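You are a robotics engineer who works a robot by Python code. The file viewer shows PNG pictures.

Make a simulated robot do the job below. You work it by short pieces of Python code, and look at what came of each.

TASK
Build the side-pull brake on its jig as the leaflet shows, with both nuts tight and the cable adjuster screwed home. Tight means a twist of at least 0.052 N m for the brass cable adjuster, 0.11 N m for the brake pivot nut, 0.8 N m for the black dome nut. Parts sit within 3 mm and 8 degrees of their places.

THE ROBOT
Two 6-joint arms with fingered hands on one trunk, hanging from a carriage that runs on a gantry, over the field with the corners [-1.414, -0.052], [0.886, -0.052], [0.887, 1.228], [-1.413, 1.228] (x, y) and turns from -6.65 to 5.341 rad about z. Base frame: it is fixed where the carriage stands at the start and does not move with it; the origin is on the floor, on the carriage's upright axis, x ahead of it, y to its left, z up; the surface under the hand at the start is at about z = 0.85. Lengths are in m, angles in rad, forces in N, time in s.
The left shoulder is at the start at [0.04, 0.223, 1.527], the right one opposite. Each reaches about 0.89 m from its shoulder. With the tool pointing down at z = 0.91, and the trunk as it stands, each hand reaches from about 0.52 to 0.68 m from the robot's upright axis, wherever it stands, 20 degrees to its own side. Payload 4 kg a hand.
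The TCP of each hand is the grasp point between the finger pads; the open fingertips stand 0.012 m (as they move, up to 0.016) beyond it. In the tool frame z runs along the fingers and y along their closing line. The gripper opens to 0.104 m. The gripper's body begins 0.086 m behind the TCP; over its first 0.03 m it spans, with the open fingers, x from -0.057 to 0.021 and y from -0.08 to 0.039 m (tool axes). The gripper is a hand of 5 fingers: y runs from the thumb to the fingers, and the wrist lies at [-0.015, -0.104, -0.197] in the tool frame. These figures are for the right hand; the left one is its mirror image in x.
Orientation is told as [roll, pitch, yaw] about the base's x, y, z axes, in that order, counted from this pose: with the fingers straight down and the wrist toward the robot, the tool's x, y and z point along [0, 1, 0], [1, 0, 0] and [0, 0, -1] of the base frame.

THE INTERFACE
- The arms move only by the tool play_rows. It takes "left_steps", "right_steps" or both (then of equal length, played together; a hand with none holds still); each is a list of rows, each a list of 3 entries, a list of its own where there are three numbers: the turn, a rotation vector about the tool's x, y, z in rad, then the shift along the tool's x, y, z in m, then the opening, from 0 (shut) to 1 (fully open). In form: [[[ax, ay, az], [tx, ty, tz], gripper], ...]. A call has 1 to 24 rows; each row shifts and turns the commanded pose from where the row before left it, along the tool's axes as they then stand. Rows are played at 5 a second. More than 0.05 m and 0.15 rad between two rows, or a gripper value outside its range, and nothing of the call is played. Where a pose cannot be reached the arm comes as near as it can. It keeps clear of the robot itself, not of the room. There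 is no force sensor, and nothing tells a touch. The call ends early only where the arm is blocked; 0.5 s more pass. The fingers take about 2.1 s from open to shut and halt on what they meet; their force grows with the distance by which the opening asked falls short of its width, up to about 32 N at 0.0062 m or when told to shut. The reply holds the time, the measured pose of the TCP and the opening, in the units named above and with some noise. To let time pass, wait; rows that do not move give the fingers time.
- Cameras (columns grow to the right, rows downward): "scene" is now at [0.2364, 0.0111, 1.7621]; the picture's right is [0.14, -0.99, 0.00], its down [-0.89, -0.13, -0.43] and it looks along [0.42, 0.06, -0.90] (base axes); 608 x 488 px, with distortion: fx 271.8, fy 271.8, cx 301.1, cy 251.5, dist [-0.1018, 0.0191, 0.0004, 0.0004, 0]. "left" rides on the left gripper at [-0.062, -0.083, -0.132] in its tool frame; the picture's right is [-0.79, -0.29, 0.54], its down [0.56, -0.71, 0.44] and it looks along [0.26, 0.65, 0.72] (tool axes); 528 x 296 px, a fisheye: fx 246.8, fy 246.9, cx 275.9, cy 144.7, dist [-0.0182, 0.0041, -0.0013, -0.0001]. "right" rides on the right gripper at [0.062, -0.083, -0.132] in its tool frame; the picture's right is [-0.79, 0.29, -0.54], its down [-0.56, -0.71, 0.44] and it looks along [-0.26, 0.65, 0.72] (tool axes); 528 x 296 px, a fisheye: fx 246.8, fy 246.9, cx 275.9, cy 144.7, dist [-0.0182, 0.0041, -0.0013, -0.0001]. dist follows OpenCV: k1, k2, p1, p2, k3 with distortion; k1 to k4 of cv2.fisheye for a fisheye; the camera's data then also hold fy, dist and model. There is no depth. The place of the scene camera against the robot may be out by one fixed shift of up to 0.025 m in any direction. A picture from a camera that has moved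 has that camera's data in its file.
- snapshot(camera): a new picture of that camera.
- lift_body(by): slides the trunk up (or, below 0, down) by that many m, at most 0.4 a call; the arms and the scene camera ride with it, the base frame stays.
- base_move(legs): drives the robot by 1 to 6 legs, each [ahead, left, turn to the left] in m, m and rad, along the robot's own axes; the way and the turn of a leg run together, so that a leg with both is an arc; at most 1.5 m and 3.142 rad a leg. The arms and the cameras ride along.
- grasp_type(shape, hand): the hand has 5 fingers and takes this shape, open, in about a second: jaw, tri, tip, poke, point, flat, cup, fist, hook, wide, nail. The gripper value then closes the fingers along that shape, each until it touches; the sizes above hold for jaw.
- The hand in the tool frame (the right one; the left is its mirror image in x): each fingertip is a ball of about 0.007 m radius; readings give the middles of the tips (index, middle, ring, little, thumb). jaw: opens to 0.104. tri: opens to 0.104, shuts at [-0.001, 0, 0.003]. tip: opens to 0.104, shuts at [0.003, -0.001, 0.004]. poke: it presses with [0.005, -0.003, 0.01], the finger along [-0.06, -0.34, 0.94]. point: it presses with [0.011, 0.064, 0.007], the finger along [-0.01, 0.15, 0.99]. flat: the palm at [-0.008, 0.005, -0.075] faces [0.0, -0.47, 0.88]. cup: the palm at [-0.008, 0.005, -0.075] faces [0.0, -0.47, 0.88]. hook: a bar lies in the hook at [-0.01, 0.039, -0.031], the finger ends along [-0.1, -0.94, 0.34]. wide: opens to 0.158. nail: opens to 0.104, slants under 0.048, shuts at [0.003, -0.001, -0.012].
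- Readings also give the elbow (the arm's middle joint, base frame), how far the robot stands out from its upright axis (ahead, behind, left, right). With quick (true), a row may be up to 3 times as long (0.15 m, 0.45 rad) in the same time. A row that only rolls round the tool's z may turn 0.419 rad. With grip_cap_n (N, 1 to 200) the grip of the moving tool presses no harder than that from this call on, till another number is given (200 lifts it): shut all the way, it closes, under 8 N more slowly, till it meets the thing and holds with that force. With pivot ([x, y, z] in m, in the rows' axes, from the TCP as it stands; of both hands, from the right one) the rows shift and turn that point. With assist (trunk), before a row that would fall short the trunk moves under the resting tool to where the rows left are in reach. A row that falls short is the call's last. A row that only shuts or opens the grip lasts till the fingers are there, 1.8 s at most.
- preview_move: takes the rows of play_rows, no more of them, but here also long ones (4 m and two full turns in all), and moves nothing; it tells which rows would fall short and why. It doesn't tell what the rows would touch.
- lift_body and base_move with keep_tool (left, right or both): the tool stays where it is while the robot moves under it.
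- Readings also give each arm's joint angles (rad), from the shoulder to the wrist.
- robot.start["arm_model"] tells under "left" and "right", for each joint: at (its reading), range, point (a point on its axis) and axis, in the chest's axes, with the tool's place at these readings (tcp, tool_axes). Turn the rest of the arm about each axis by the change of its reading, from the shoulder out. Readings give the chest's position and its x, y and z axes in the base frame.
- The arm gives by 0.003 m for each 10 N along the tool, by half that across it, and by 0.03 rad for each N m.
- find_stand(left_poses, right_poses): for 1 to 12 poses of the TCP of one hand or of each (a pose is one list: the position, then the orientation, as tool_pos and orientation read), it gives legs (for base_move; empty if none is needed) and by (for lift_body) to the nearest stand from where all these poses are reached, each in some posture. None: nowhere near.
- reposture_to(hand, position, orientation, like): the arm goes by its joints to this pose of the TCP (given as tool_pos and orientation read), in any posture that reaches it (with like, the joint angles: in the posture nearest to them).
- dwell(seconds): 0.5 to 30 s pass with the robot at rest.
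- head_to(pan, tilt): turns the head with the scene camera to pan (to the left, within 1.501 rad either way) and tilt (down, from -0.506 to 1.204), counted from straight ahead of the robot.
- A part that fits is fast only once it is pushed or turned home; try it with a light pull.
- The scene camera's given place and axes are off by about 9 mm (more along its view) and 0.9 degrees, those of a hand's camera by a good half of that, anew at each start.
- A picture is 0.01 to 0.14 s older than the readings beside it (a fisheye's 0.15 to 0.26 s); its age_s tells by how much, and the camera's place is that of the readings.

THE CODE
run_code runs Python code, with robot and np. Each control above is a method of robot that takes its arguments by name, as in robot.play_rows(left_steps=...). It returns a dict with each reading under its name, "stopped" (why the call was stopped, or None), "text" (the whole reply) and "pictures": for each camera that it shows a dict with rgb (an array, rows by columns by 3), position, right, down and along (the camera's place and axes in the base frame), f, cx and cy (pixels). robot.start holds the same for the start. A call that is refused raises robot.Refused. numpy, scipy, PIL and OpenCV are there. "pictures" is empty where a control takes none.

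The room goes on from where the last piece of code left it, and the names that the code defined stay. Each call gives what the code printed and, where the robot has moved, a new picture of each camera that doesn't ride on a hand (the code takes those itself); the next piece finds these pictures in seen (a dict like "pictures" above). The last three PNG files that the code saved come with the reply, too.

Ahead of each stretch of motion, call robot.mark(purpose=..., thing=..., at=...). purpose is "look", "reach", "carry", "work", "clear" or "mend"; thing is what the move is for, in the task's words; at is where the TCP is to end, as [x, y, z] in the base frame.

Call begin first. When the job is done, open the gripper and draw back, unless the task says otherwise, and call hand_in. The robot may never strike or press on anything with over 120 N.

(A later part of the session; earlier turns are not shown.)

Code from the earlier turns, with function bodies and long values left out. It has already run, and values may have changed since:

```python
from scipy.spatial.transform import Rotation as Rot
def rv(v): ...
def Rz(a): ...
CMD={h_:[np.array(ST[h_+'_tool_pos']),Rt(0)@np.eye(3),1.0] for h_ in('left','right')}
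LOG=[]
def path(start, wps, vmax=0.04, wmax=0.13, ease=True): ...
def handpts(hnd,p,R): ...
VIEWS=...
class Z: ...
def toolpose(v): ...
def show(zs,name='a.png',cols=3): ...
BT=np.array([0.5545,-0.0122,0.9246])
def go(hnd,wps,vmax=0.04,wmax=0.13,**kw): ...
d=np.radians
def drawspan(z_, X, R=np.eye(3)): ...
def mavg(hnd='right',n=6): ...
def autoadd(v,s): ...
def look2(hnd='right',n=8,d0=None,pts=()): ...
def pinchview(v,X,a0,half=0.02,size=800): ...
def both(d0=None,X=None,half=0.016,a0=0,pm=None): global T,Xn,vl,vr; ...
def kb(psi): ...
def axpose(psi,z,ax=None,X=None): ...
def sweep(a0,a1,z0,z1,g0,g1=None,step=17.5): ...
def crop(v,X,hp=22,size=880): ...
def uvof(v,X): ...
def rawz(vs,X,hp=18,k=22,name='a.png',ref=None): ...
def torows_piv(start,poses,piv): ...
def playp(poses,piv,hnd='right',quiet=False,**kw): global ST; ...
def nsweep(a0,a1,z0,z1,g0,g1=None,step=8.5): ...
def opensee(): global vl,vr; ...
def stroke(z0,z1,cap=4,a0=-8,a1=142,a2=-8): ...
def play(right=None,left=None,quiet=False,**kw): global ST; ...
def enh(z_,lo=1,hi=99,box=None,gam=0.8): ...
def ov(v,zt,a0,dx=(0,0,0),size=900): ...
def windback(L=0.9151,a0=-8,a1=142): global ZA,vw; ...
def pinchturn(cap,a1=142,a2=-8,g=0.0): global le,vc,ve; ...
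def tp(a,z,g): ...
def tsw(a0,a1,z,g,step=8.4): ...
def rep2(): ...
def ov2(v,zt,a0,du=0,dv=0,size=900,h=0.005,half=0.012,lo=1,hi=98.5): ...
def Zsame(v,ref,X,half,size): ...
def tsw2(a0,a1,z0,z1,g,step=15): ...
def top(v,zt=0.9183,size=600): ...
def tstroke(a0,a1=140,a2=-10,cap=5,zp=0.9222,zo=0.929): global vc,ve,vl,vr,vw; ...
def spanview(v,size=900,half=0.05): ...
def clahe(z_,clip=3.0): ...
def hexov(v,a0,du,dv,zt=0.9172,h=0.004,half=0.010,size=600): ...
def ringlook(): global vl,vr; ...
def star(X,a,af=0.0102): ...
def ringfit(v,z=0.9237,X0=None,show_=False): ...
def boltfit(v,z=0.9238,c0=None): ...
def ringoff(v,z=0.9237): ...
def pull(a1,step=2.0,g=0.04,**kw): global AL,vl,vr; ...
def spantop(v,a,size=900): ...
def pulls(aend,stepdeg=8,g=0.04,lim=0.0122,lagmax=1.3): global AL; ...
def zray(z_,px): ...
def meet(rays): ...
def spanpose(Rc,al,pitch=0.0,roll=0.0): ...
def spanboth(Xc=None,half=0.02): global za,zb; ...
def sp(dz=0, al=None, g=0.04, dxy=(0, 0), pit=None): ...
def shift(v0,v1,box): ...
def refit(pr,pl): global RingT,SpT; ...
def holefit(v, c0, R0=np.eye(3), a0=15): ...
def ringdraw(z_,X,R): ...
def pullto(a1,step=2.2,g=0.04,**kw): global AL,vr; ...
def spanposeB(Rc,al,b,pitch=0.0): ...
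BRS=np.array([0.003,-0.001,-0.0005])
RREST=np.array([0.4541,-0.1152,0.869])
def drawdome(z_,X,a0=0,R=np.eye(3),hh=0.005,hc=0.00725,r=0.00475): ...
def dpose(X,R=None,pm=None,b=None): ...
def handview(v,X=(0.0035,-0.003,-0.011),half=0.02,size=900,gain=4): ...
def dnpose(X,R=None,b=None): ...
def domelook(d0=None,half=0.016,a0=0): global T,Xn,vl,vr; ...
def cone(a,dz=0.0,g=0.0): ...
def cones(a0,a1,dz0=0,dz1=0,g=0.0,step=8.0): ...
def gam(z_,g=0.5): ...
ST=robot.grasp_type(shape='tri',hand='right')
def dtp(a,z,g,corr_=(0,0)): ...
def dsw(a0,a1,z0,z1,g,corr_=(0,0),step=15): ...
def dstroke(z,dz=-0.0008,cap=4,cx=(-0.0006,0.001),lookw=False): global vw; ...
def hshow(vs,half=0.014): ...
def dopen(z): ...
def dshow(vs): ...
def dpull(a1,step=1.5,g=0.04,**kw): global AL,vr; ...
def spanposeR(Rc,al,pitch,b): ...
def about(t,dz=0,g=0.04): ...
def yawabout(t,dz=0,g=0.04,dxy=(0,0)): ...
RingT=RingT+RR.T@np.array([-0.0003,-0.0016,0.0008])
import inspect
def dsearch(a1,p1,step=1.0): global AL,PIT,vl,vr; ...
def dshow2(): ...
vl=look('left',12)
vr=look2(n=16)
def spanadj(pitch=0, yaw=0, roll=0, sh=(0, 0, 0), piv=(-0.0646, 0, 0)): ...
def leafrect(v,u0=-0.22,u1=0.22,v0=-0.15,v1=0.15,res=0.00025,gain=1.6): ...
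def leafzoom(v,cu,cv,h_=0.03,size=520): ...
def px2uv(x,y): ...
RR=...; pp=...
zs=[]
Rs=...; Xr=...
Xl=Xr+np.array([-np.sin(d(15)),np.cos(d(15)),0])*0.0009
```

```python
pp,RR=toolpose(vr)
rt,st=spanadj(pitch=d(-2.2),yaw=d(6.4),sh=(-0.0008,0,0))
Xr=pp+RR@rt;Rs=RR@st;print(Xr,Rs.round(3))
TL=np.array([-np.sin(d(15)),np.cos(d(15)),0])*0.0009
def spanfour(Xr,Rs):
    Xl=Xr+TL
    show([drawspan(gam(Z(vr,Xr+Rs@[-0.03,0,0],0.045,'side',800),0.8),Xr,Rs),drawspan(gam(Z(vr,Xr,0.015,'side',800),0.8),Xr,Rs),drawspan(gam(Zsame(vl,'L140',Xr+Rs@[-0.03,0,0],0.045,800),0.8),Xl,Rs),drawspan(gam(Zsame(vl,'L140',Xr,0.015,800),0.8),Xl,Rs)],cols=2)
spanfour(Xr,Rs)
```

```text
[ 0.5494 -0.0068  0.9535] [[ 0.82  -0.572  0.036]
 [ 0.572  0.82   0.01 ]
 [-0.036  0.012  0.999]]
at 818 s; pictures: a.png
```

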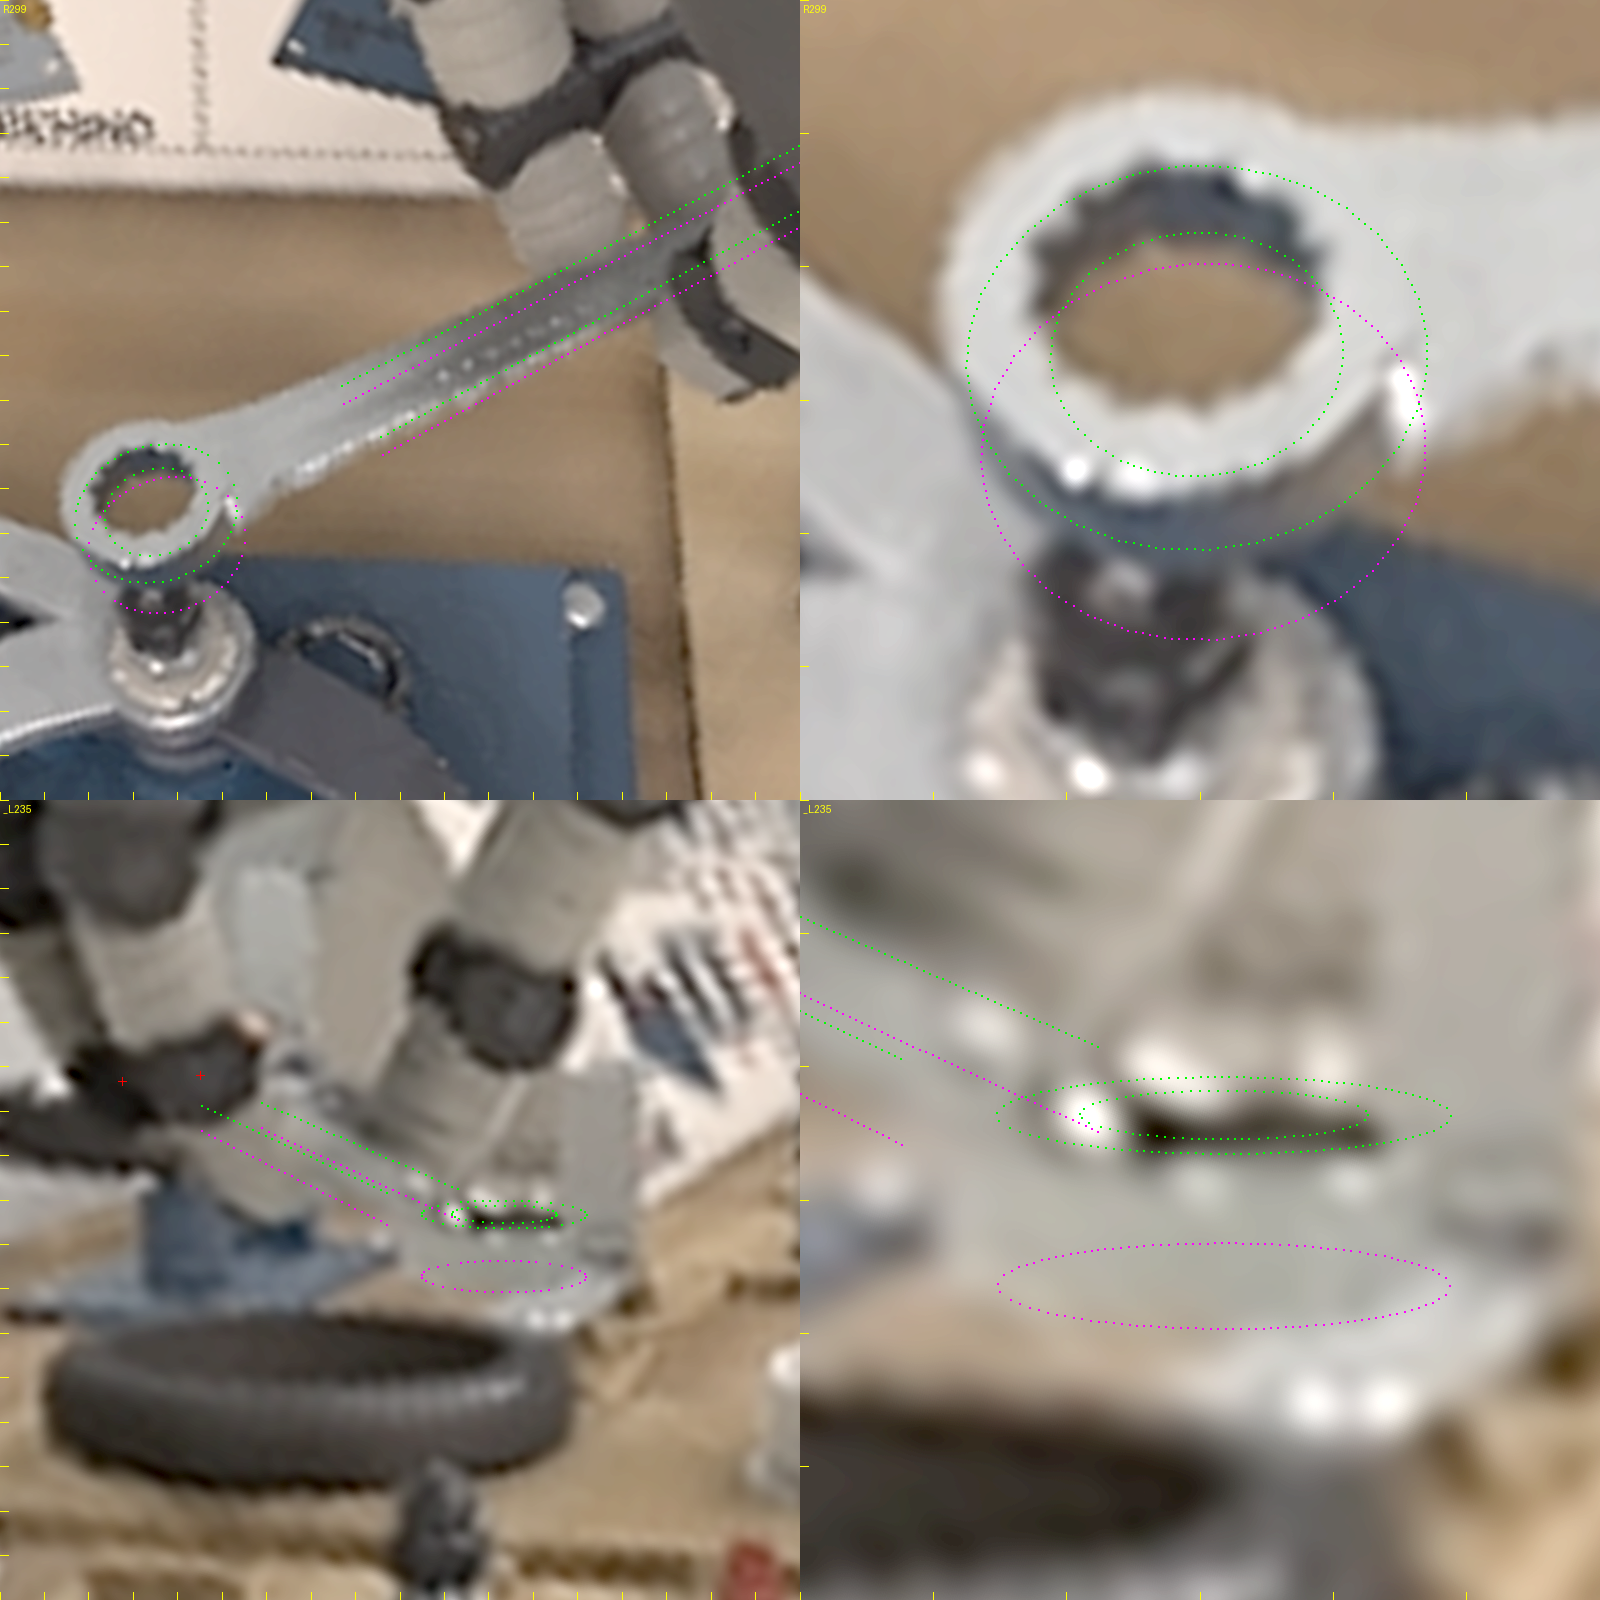

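```python
Xc=Xr.copy()
show([enh(Zsame(v,'L140',Xc,0.03,530),0.5,99.5) for v in ('L169','L217',vl)]+[gam(Z(v,toolpose(v)[0]+toolpose(v)[1]@RingT,0.015,'side',530),1.0) for v in ('R281','R283',vr)],cols=3)
```

```text
at 818 s; pictures: a.png
```

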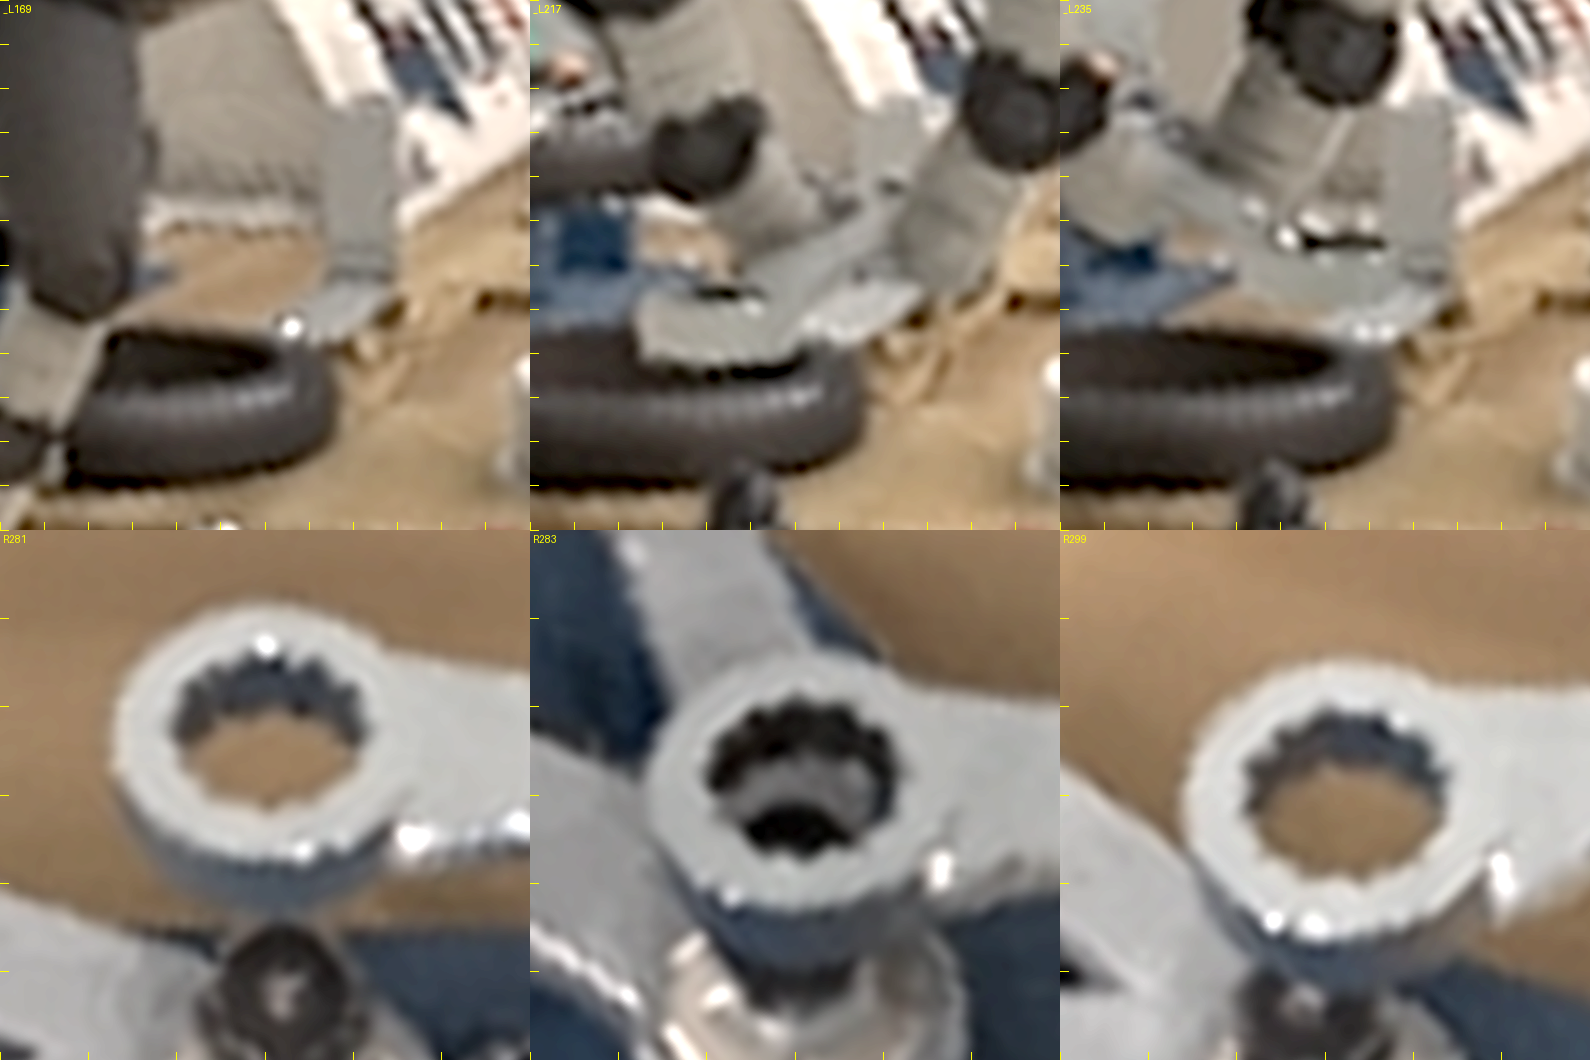

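```python
pp,RR=toolpose(vr)
rt,st=spanadj(pitch=d(-3.6),yaw=d(4.8),sh=(-0.0003,0,0))
Xr=pp+RR@rt;Rs=RR@st;print(Xr,Rs.round(3),rt)
TL=np.array([-np.sin(d(15)),np.cos(d(15)),0])*0.002+[0,0,-0.002]
spanfour(Xr,Rs)
```

```text
[ 0.5509 -0.008   0.9551] [[ 0.836 -0.549  0.015]
 [ 0.549  0.836 -0.002]
 [-0.012  0.01   1.   ]] [ 0.0639 -0.0035 -0.001 ]
at 818 s; pictures: a.png
```

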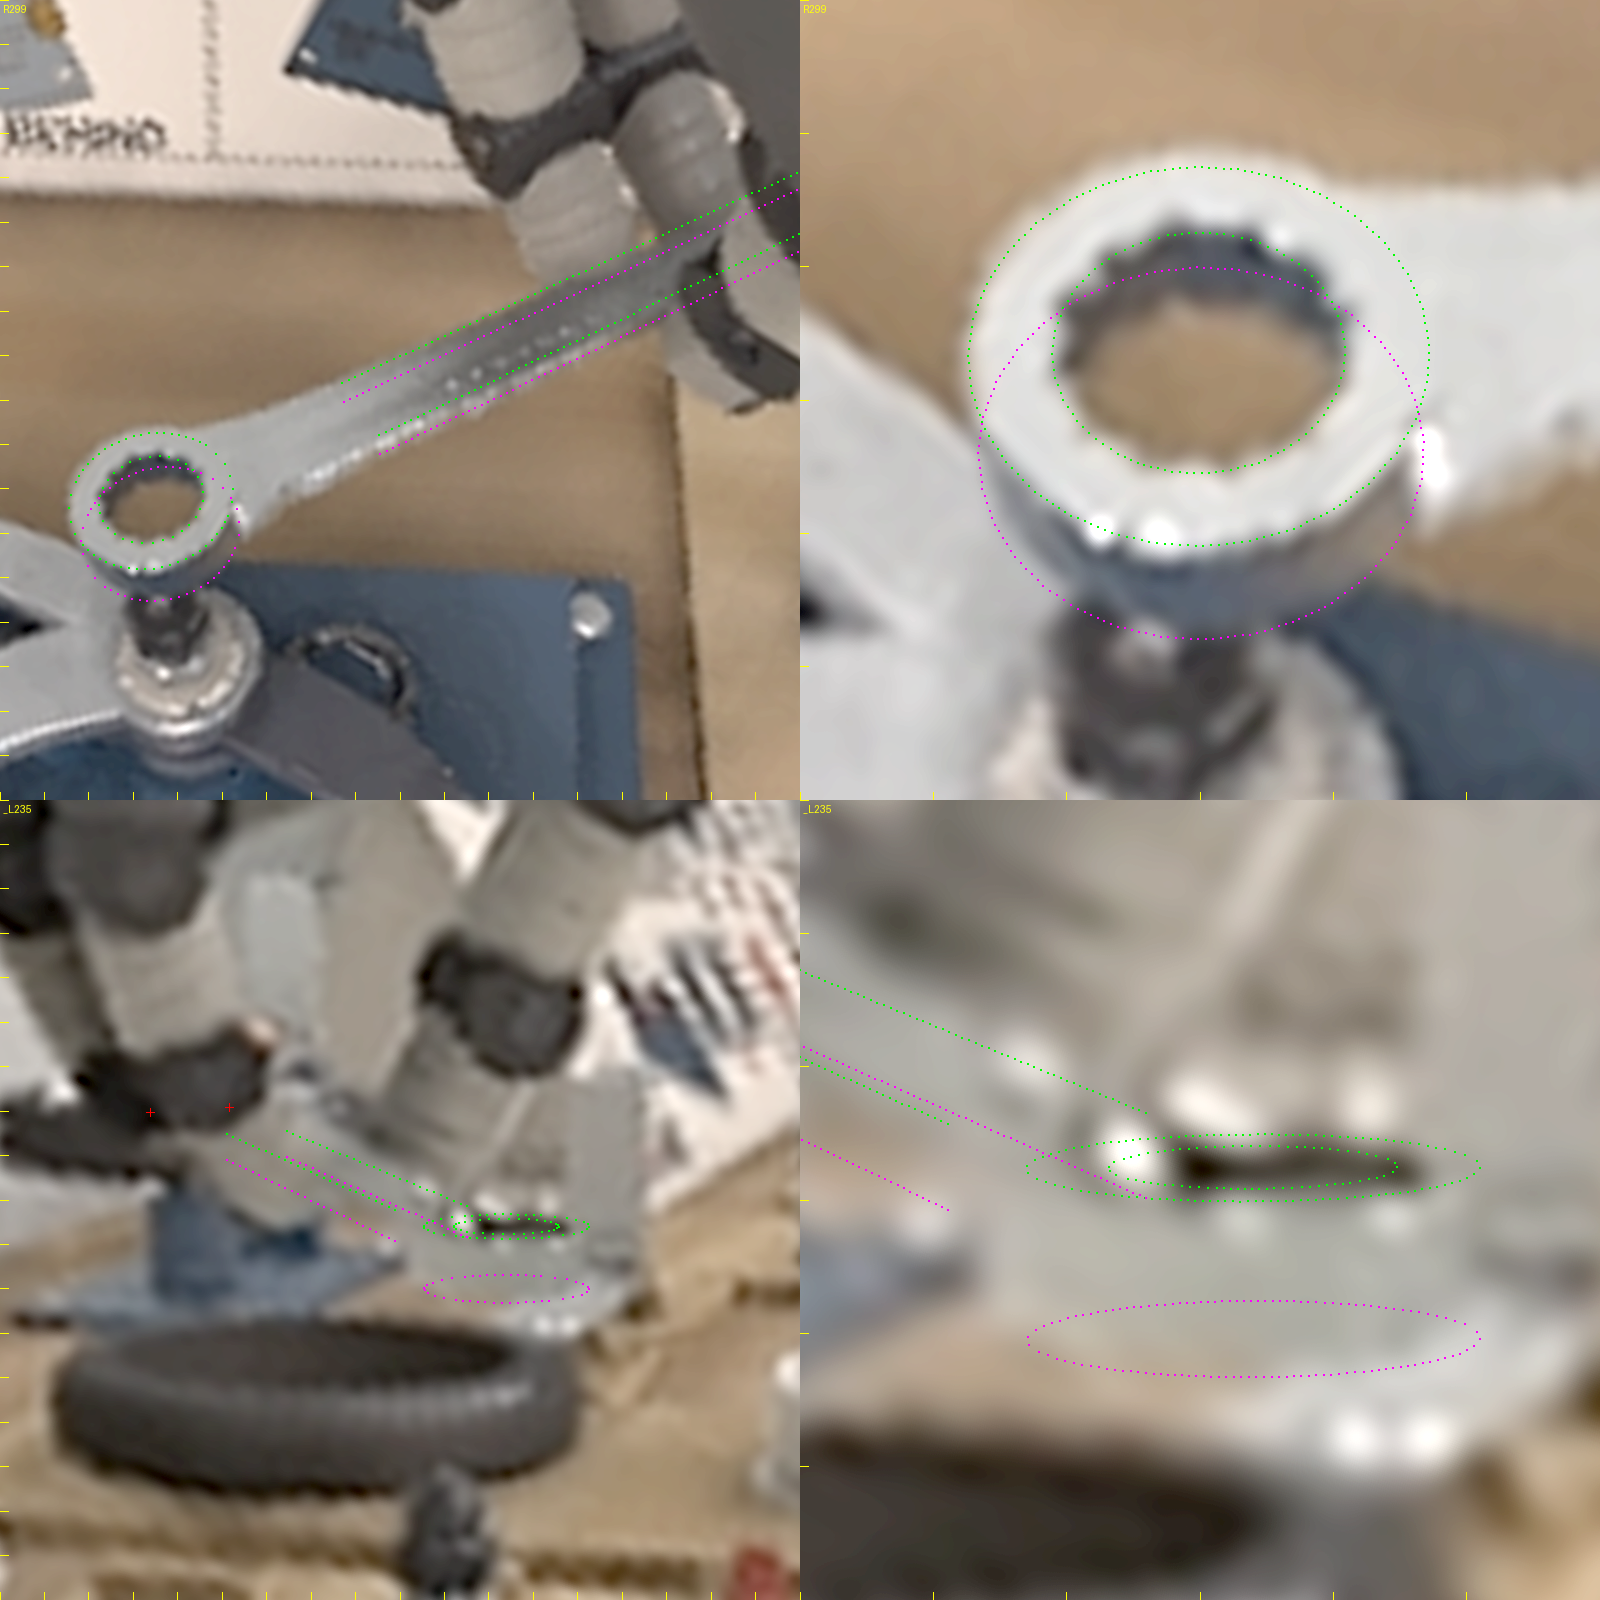

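```python
RingT,SpT=rt,st;PIT=0
BRS=np.array([0.0048,-0.001,0.001]);RREST=np.array([0.4538,-0.1153,0.869])
def srest(dz,g=0.04,al=0.7,dxy=(0,0)):return spanposeB(RREST+[dxy[0],dxy[1],dz],d(al),BRS)+(g,)
pq,Rq,_=srest(0)
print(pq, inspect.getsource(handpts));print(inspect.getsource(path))
for v in ('R182','R219','R250'):
    print(v,VIEWS[v][1]['cmd'][0].round(4),toolpose(v)[0].round(4))
```

```text
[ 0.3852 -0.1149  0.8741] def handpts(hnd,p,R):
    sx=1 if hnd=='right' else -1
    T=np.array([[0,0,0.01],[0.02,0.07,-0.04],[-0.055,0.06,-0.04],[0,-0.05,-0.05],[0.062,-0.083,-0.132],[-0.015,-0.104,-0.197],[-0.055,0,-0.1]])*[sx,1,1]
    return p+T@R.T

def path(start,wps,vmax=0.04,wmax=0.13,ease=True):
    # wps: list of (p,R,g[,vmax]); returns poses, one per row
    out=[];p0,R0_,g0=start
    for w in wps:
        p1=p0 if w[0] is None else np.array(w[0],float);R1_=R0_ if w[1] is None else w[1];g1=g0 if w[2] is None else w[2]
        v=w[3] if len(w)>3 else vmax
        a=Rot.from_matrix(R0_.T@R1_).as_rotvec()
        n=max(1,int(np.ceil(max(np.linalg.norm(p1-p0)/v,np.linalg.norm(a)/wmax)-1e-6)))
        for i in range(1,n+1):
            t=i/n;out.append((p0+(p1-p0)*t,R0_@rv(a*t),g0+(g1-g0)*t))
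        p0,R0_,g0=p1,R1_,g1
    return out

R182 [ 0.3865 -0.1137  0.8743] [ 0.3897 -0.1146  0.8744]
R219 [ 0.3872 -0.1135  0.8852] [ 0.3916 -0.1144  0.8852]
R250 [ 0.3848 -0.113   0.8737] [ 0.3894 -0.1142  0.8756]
at 818 s; pictures: none, as the robot has not moved
```

```python
robot.mark(purpose='mend',thing='spanner',at=[float(x) for x in srest(0)[0]])
p0,R0,_=CMD['right'];p1,R1,_=srest(0.006)
Rm=R0@rv(Rot.from_matrix(R0.T@R1).as_rotvec()*0.75)
pm=np.array([p1[0]+0.012,p1[1]+0.012,0.925])
go('right',[(p0+(pm-p0)*0.5+[0,0,0.01],R0@rv(Rot.from_matrix(R0.T@R1).as_rotvec()*0.4),0.04,0.025),(pm,Rm,0.04,0.025),(p1+[0,0,0.012],R1,0.04,0.018),(p1,R1,0.04,0.008),(None,None,None),(None,None,None)],quiet=True)
vr=look2(n=10);pp,RR=toolpose(vr);Xr=pp+RR@RingT;Rs=RR@SpT;print(Xr,Rs.round(3),ST['right_fingertips'],ST['right_width'])
show([spanview(vr,800),drawspan(Z('R220',RREST+[-0.034,0,0.0017],0.05,'top',800),RREST),drawspan(Z(vr,RREST+[-0.034,0,0.0017],0.05,'top',800),RREST),gam(handview(vr,[0.0,0,0.003],0.03,800,1.0),0.7)],cols=2)
```

```text
R300 ['scr_br'] delta [-0.1  0.4 -0.1 -1.1 -0.3 -0.1] tool-cmd [ 4.4 -1.7  3.2] [-11.4  -4.    5. ]
[ 0.4534 -0.1158  0.8772] [[ 1.    -0.017  0.001]
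 [ 0.017  1.     0.007]
 [-0.001 -0.007  1.   ]] [[0.0055, 0.0098, 0.0026], [-0.0101, 0.0087, 0.0038], [-0.0267, -0.0046, -0.0663], [-0.0431, -0.0059, -0.0703], [0.0003, -0.0108, 0.002]] 0.008
at 821 s; pictures: scene, a.png
```

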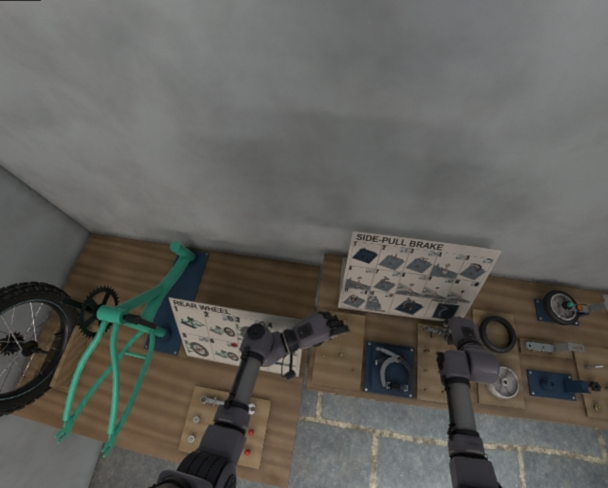

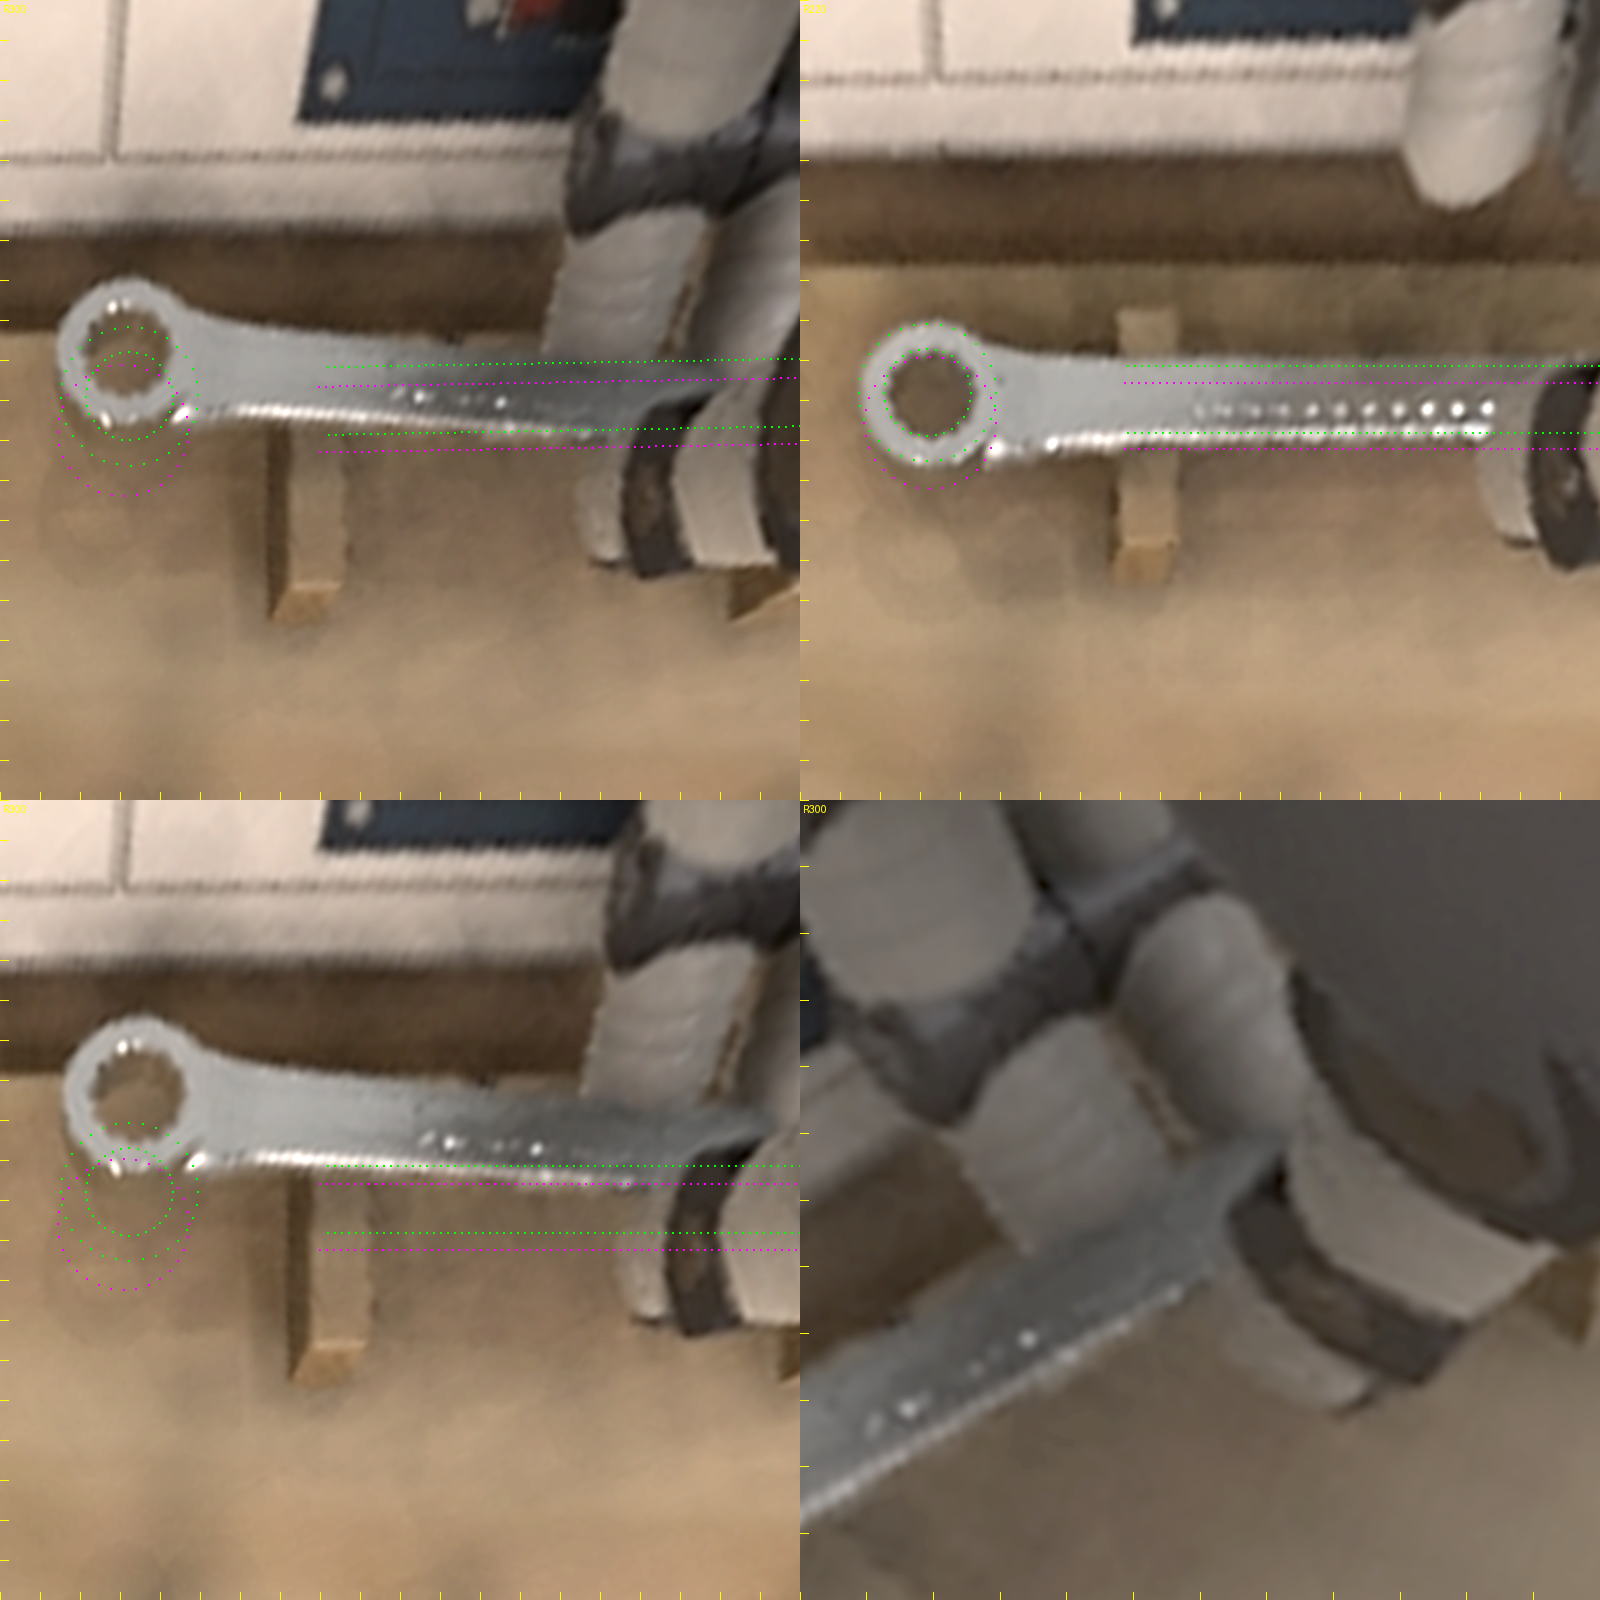

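```python
RingT,SpT=spanadj(yaw=d(-4.3))
pq,Rq,_=srest(-0.001);print(pq)
p2,R2,_=srest(0.002)
go('right',[(p2,R2,0.04,0.004),(pq,Rq,0.04,0.0015),(None,None,None),(None,None,0.15),(None,None,None),(None,None,None)],wmax=0.05,quiet=True)
vr=look2(n=10);pp,RR=toolpose(vr);print(pp,ST['right_fingertips'],ST['right_width'])
show([drawspan(Z(vr,RREST+[-0.034,0,0.0017],0.05,'top',800),RREST),gam(handview(vr,[0.0,0,0.003],0.03,800,1.0),0.7)],cols=2)
```

```text
[ 0.3852 -0.1148  0.8731]
R301 ['scr_br'] delta [-0.3  0.5 -0.1 -1.4 -0.8 -0.2] tool-cmd [ 3.7 -1.3  2.6] [-9.4 -3.3 -0.5]
[ 0.3889 -0.1162  0.8757] [[0.0066, 0.0149, 0.0035], [-0.0102, 0.0136, 0.0036], [-0.0263, -0.0069, -0.0562], [-0.0414, -0.0104, -0.0616], [-0.0011, -0.0149, 0.0022]] 0.017
at 824 s; pictures: scene, a.png
```

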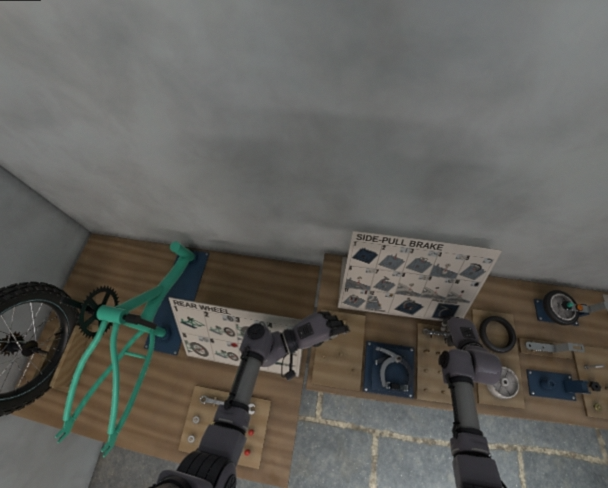

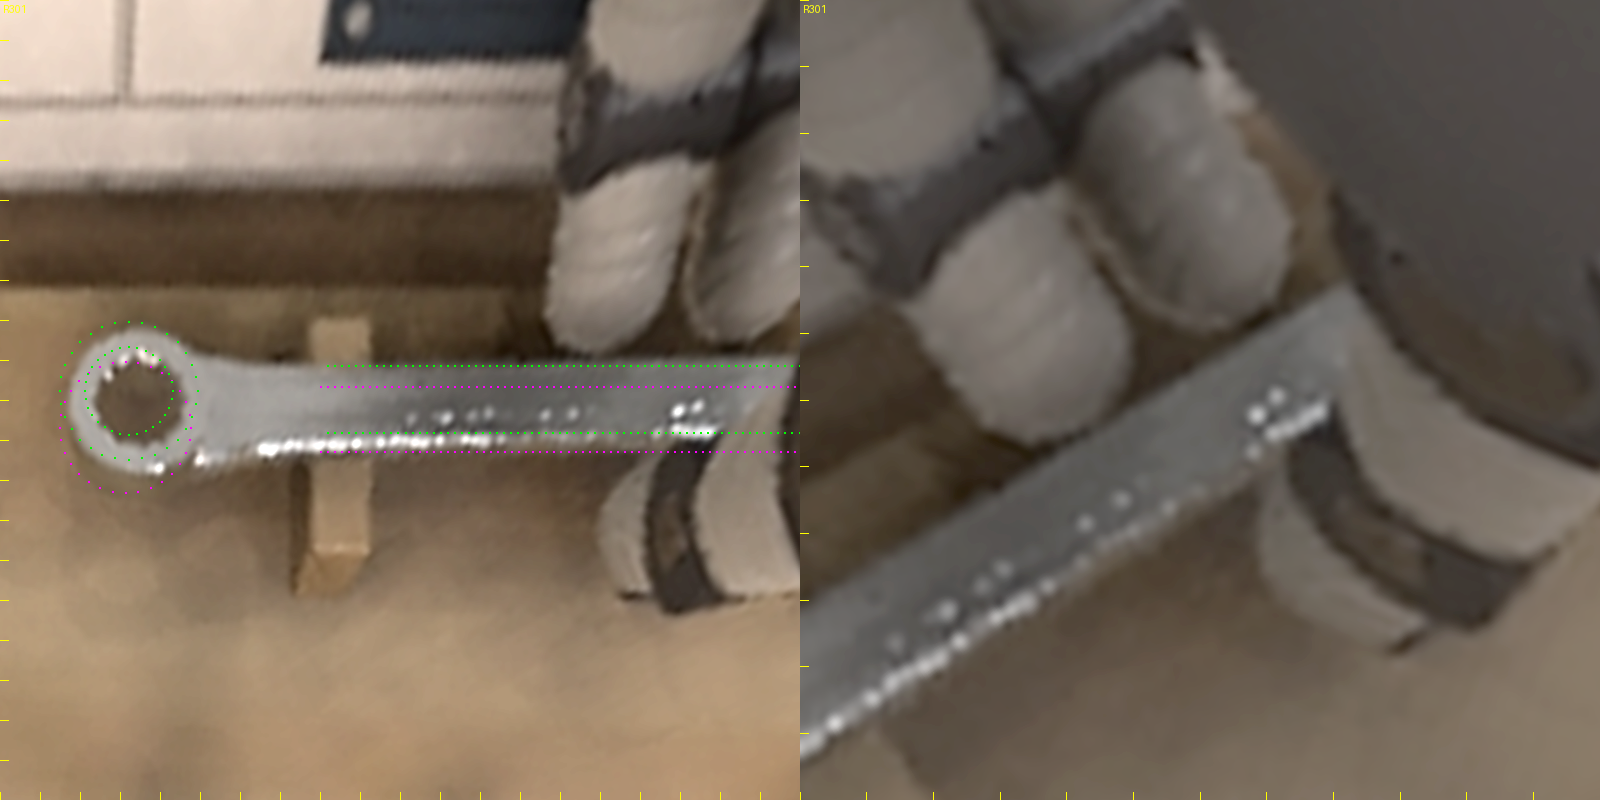

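```python
for v in ('R181','R182','R250','R300','R301'):
    p=VIEWS[v][1];print(v,'cmd',p['cmd'][0].round(4),'meas',np.array(p['meas'][0]).round(4) if not isinstance(p['meas'],dict) else p['meas'],'pos-tool',toolpose(v)[0].round(4),Rot.from_matrix(p['cmd'][1]@np.diag([1,-1,-1])).as_rotvec().round(3))
print(mavg(n=12))
show([gam(handview(v,[0.02,0,0.003],0.05,530,1.0),0.7) for v in ('R181','R182','R183','R250','R251','R301')],cols=3)
```

```text
R181 cmd [ 0.3865 -0.1137  0.8751] meas [ 0.3913 -0.115   0.8744] pos-tool [ 0.3898 -0.1156  0.8756] [-0.044  0.007 -0.009]
R182 cmd [ 0.3865 -0.1137  0.8743] meas [ 0.3895 -0.1144  0.8731] pos-tool [ 0.3897 -0.1146  0.8744] [-0.044  0.007 -0.009]
R250 cmd [ 0.3848 -0.113   0.8737] meas [ 0.3908 -0.1148  0.8745] pos-tool [ 0.3894 -0.1142  0.8756] [-0.044  0.007 -0.009]
R300 cmd [ 0.3852 -0.1149  0.8801] meas [ 0.3907 -0.1169  0.8836] pos-tool [ 0.3897 -0.1166  0.8833] [-0.039  0.115 -0.044]
R301 cmd [ 0.3852 -0.1148  0.8731] meas [ 0.3897 -0.1167  0.8763] pos-tool [ 0.3889 -0.1162  0.8757] [-0.043  0.113  0.031]
(array([ 5.1993, -0.4797,  2.7295]), array([-9.162 , -3.7232, -0.3325]))
at 824 s; pictures: a.png
```

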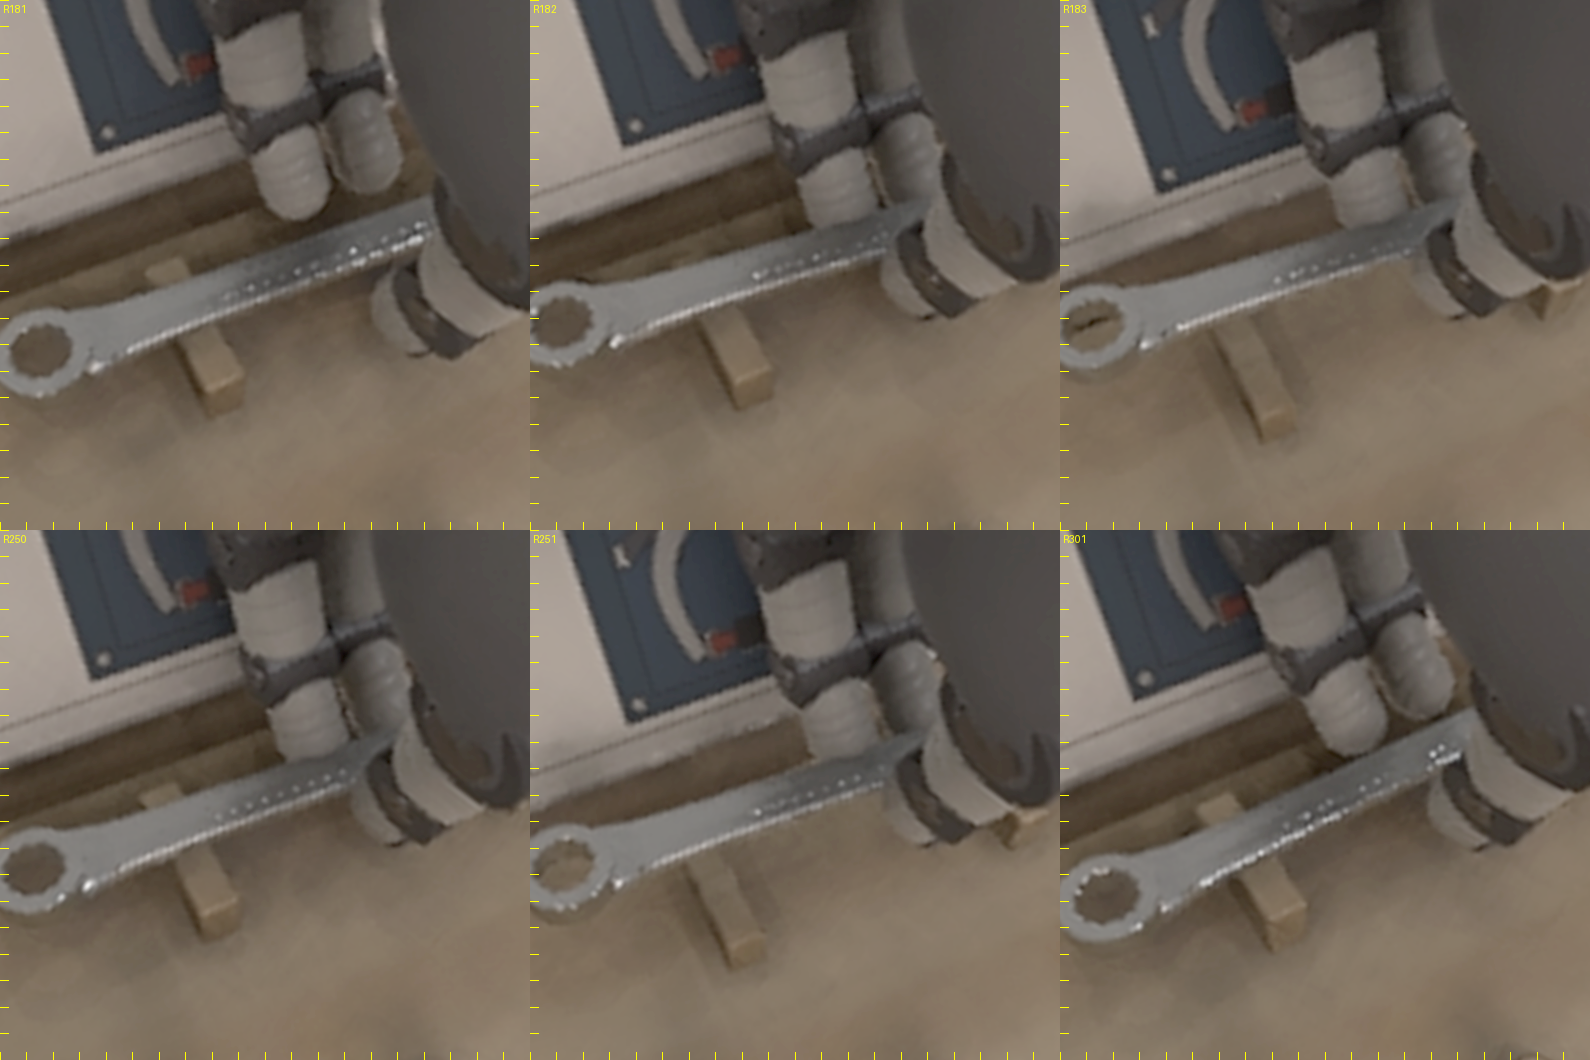

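```python
RG=VIEWS['R182'][1]['cmd'][1]@np.eye(3);RG=Rz(d(1.0))@RG
pg=np.array([0.3828,-0.1136,0.8718])
go('right',[(pg,RG,0.15,0.002),(None,None,None),(None,None,None)],wmax=0.05,quiet=True)
vr=look2(n=10);pp,RR=toolpose(vr);print(pp,CMD['right'][0]+mavg(n=12)[0]/1000,ST['right_fingertips'],ST['right_width'])
show([drawspan(Z(vr,RREST+[-0.034,0,0.0017],0.05,'top',800),RREST),gam(handview(vr,[0.0,0,0.003],0.03,800,1.0),0.7),drawspan(Z('R181',RREST+[-0.034,0,0.0017],0.05,'top',800),RREST),gam(handview('R181',[0.0,0,0.003],0.03,800,1.0),0.7)],cols=2)
```

```text
R302 ['scr_br'] delta [-0.1  0.4 -0.1 -1.1 -0.2 -0.3] tool-cmd [ 3.9 -2.2  2.8] [-7.1 -3.5  3.4]
[ 0.3867 -0.1158  0.8746] [ 0.3878 -0.1156  0.8749] [[0.0066, 0.0149, 0.0035], [-0.0102, 0.0136, 0.0036], [-0.0264, -0.0086, -0.0552], [-0.0414, -0.0104, -0.0616], [-0.0011, -0.0149, 0.0022]] 0.017
at 825 s; pictures: scene, a.png
```

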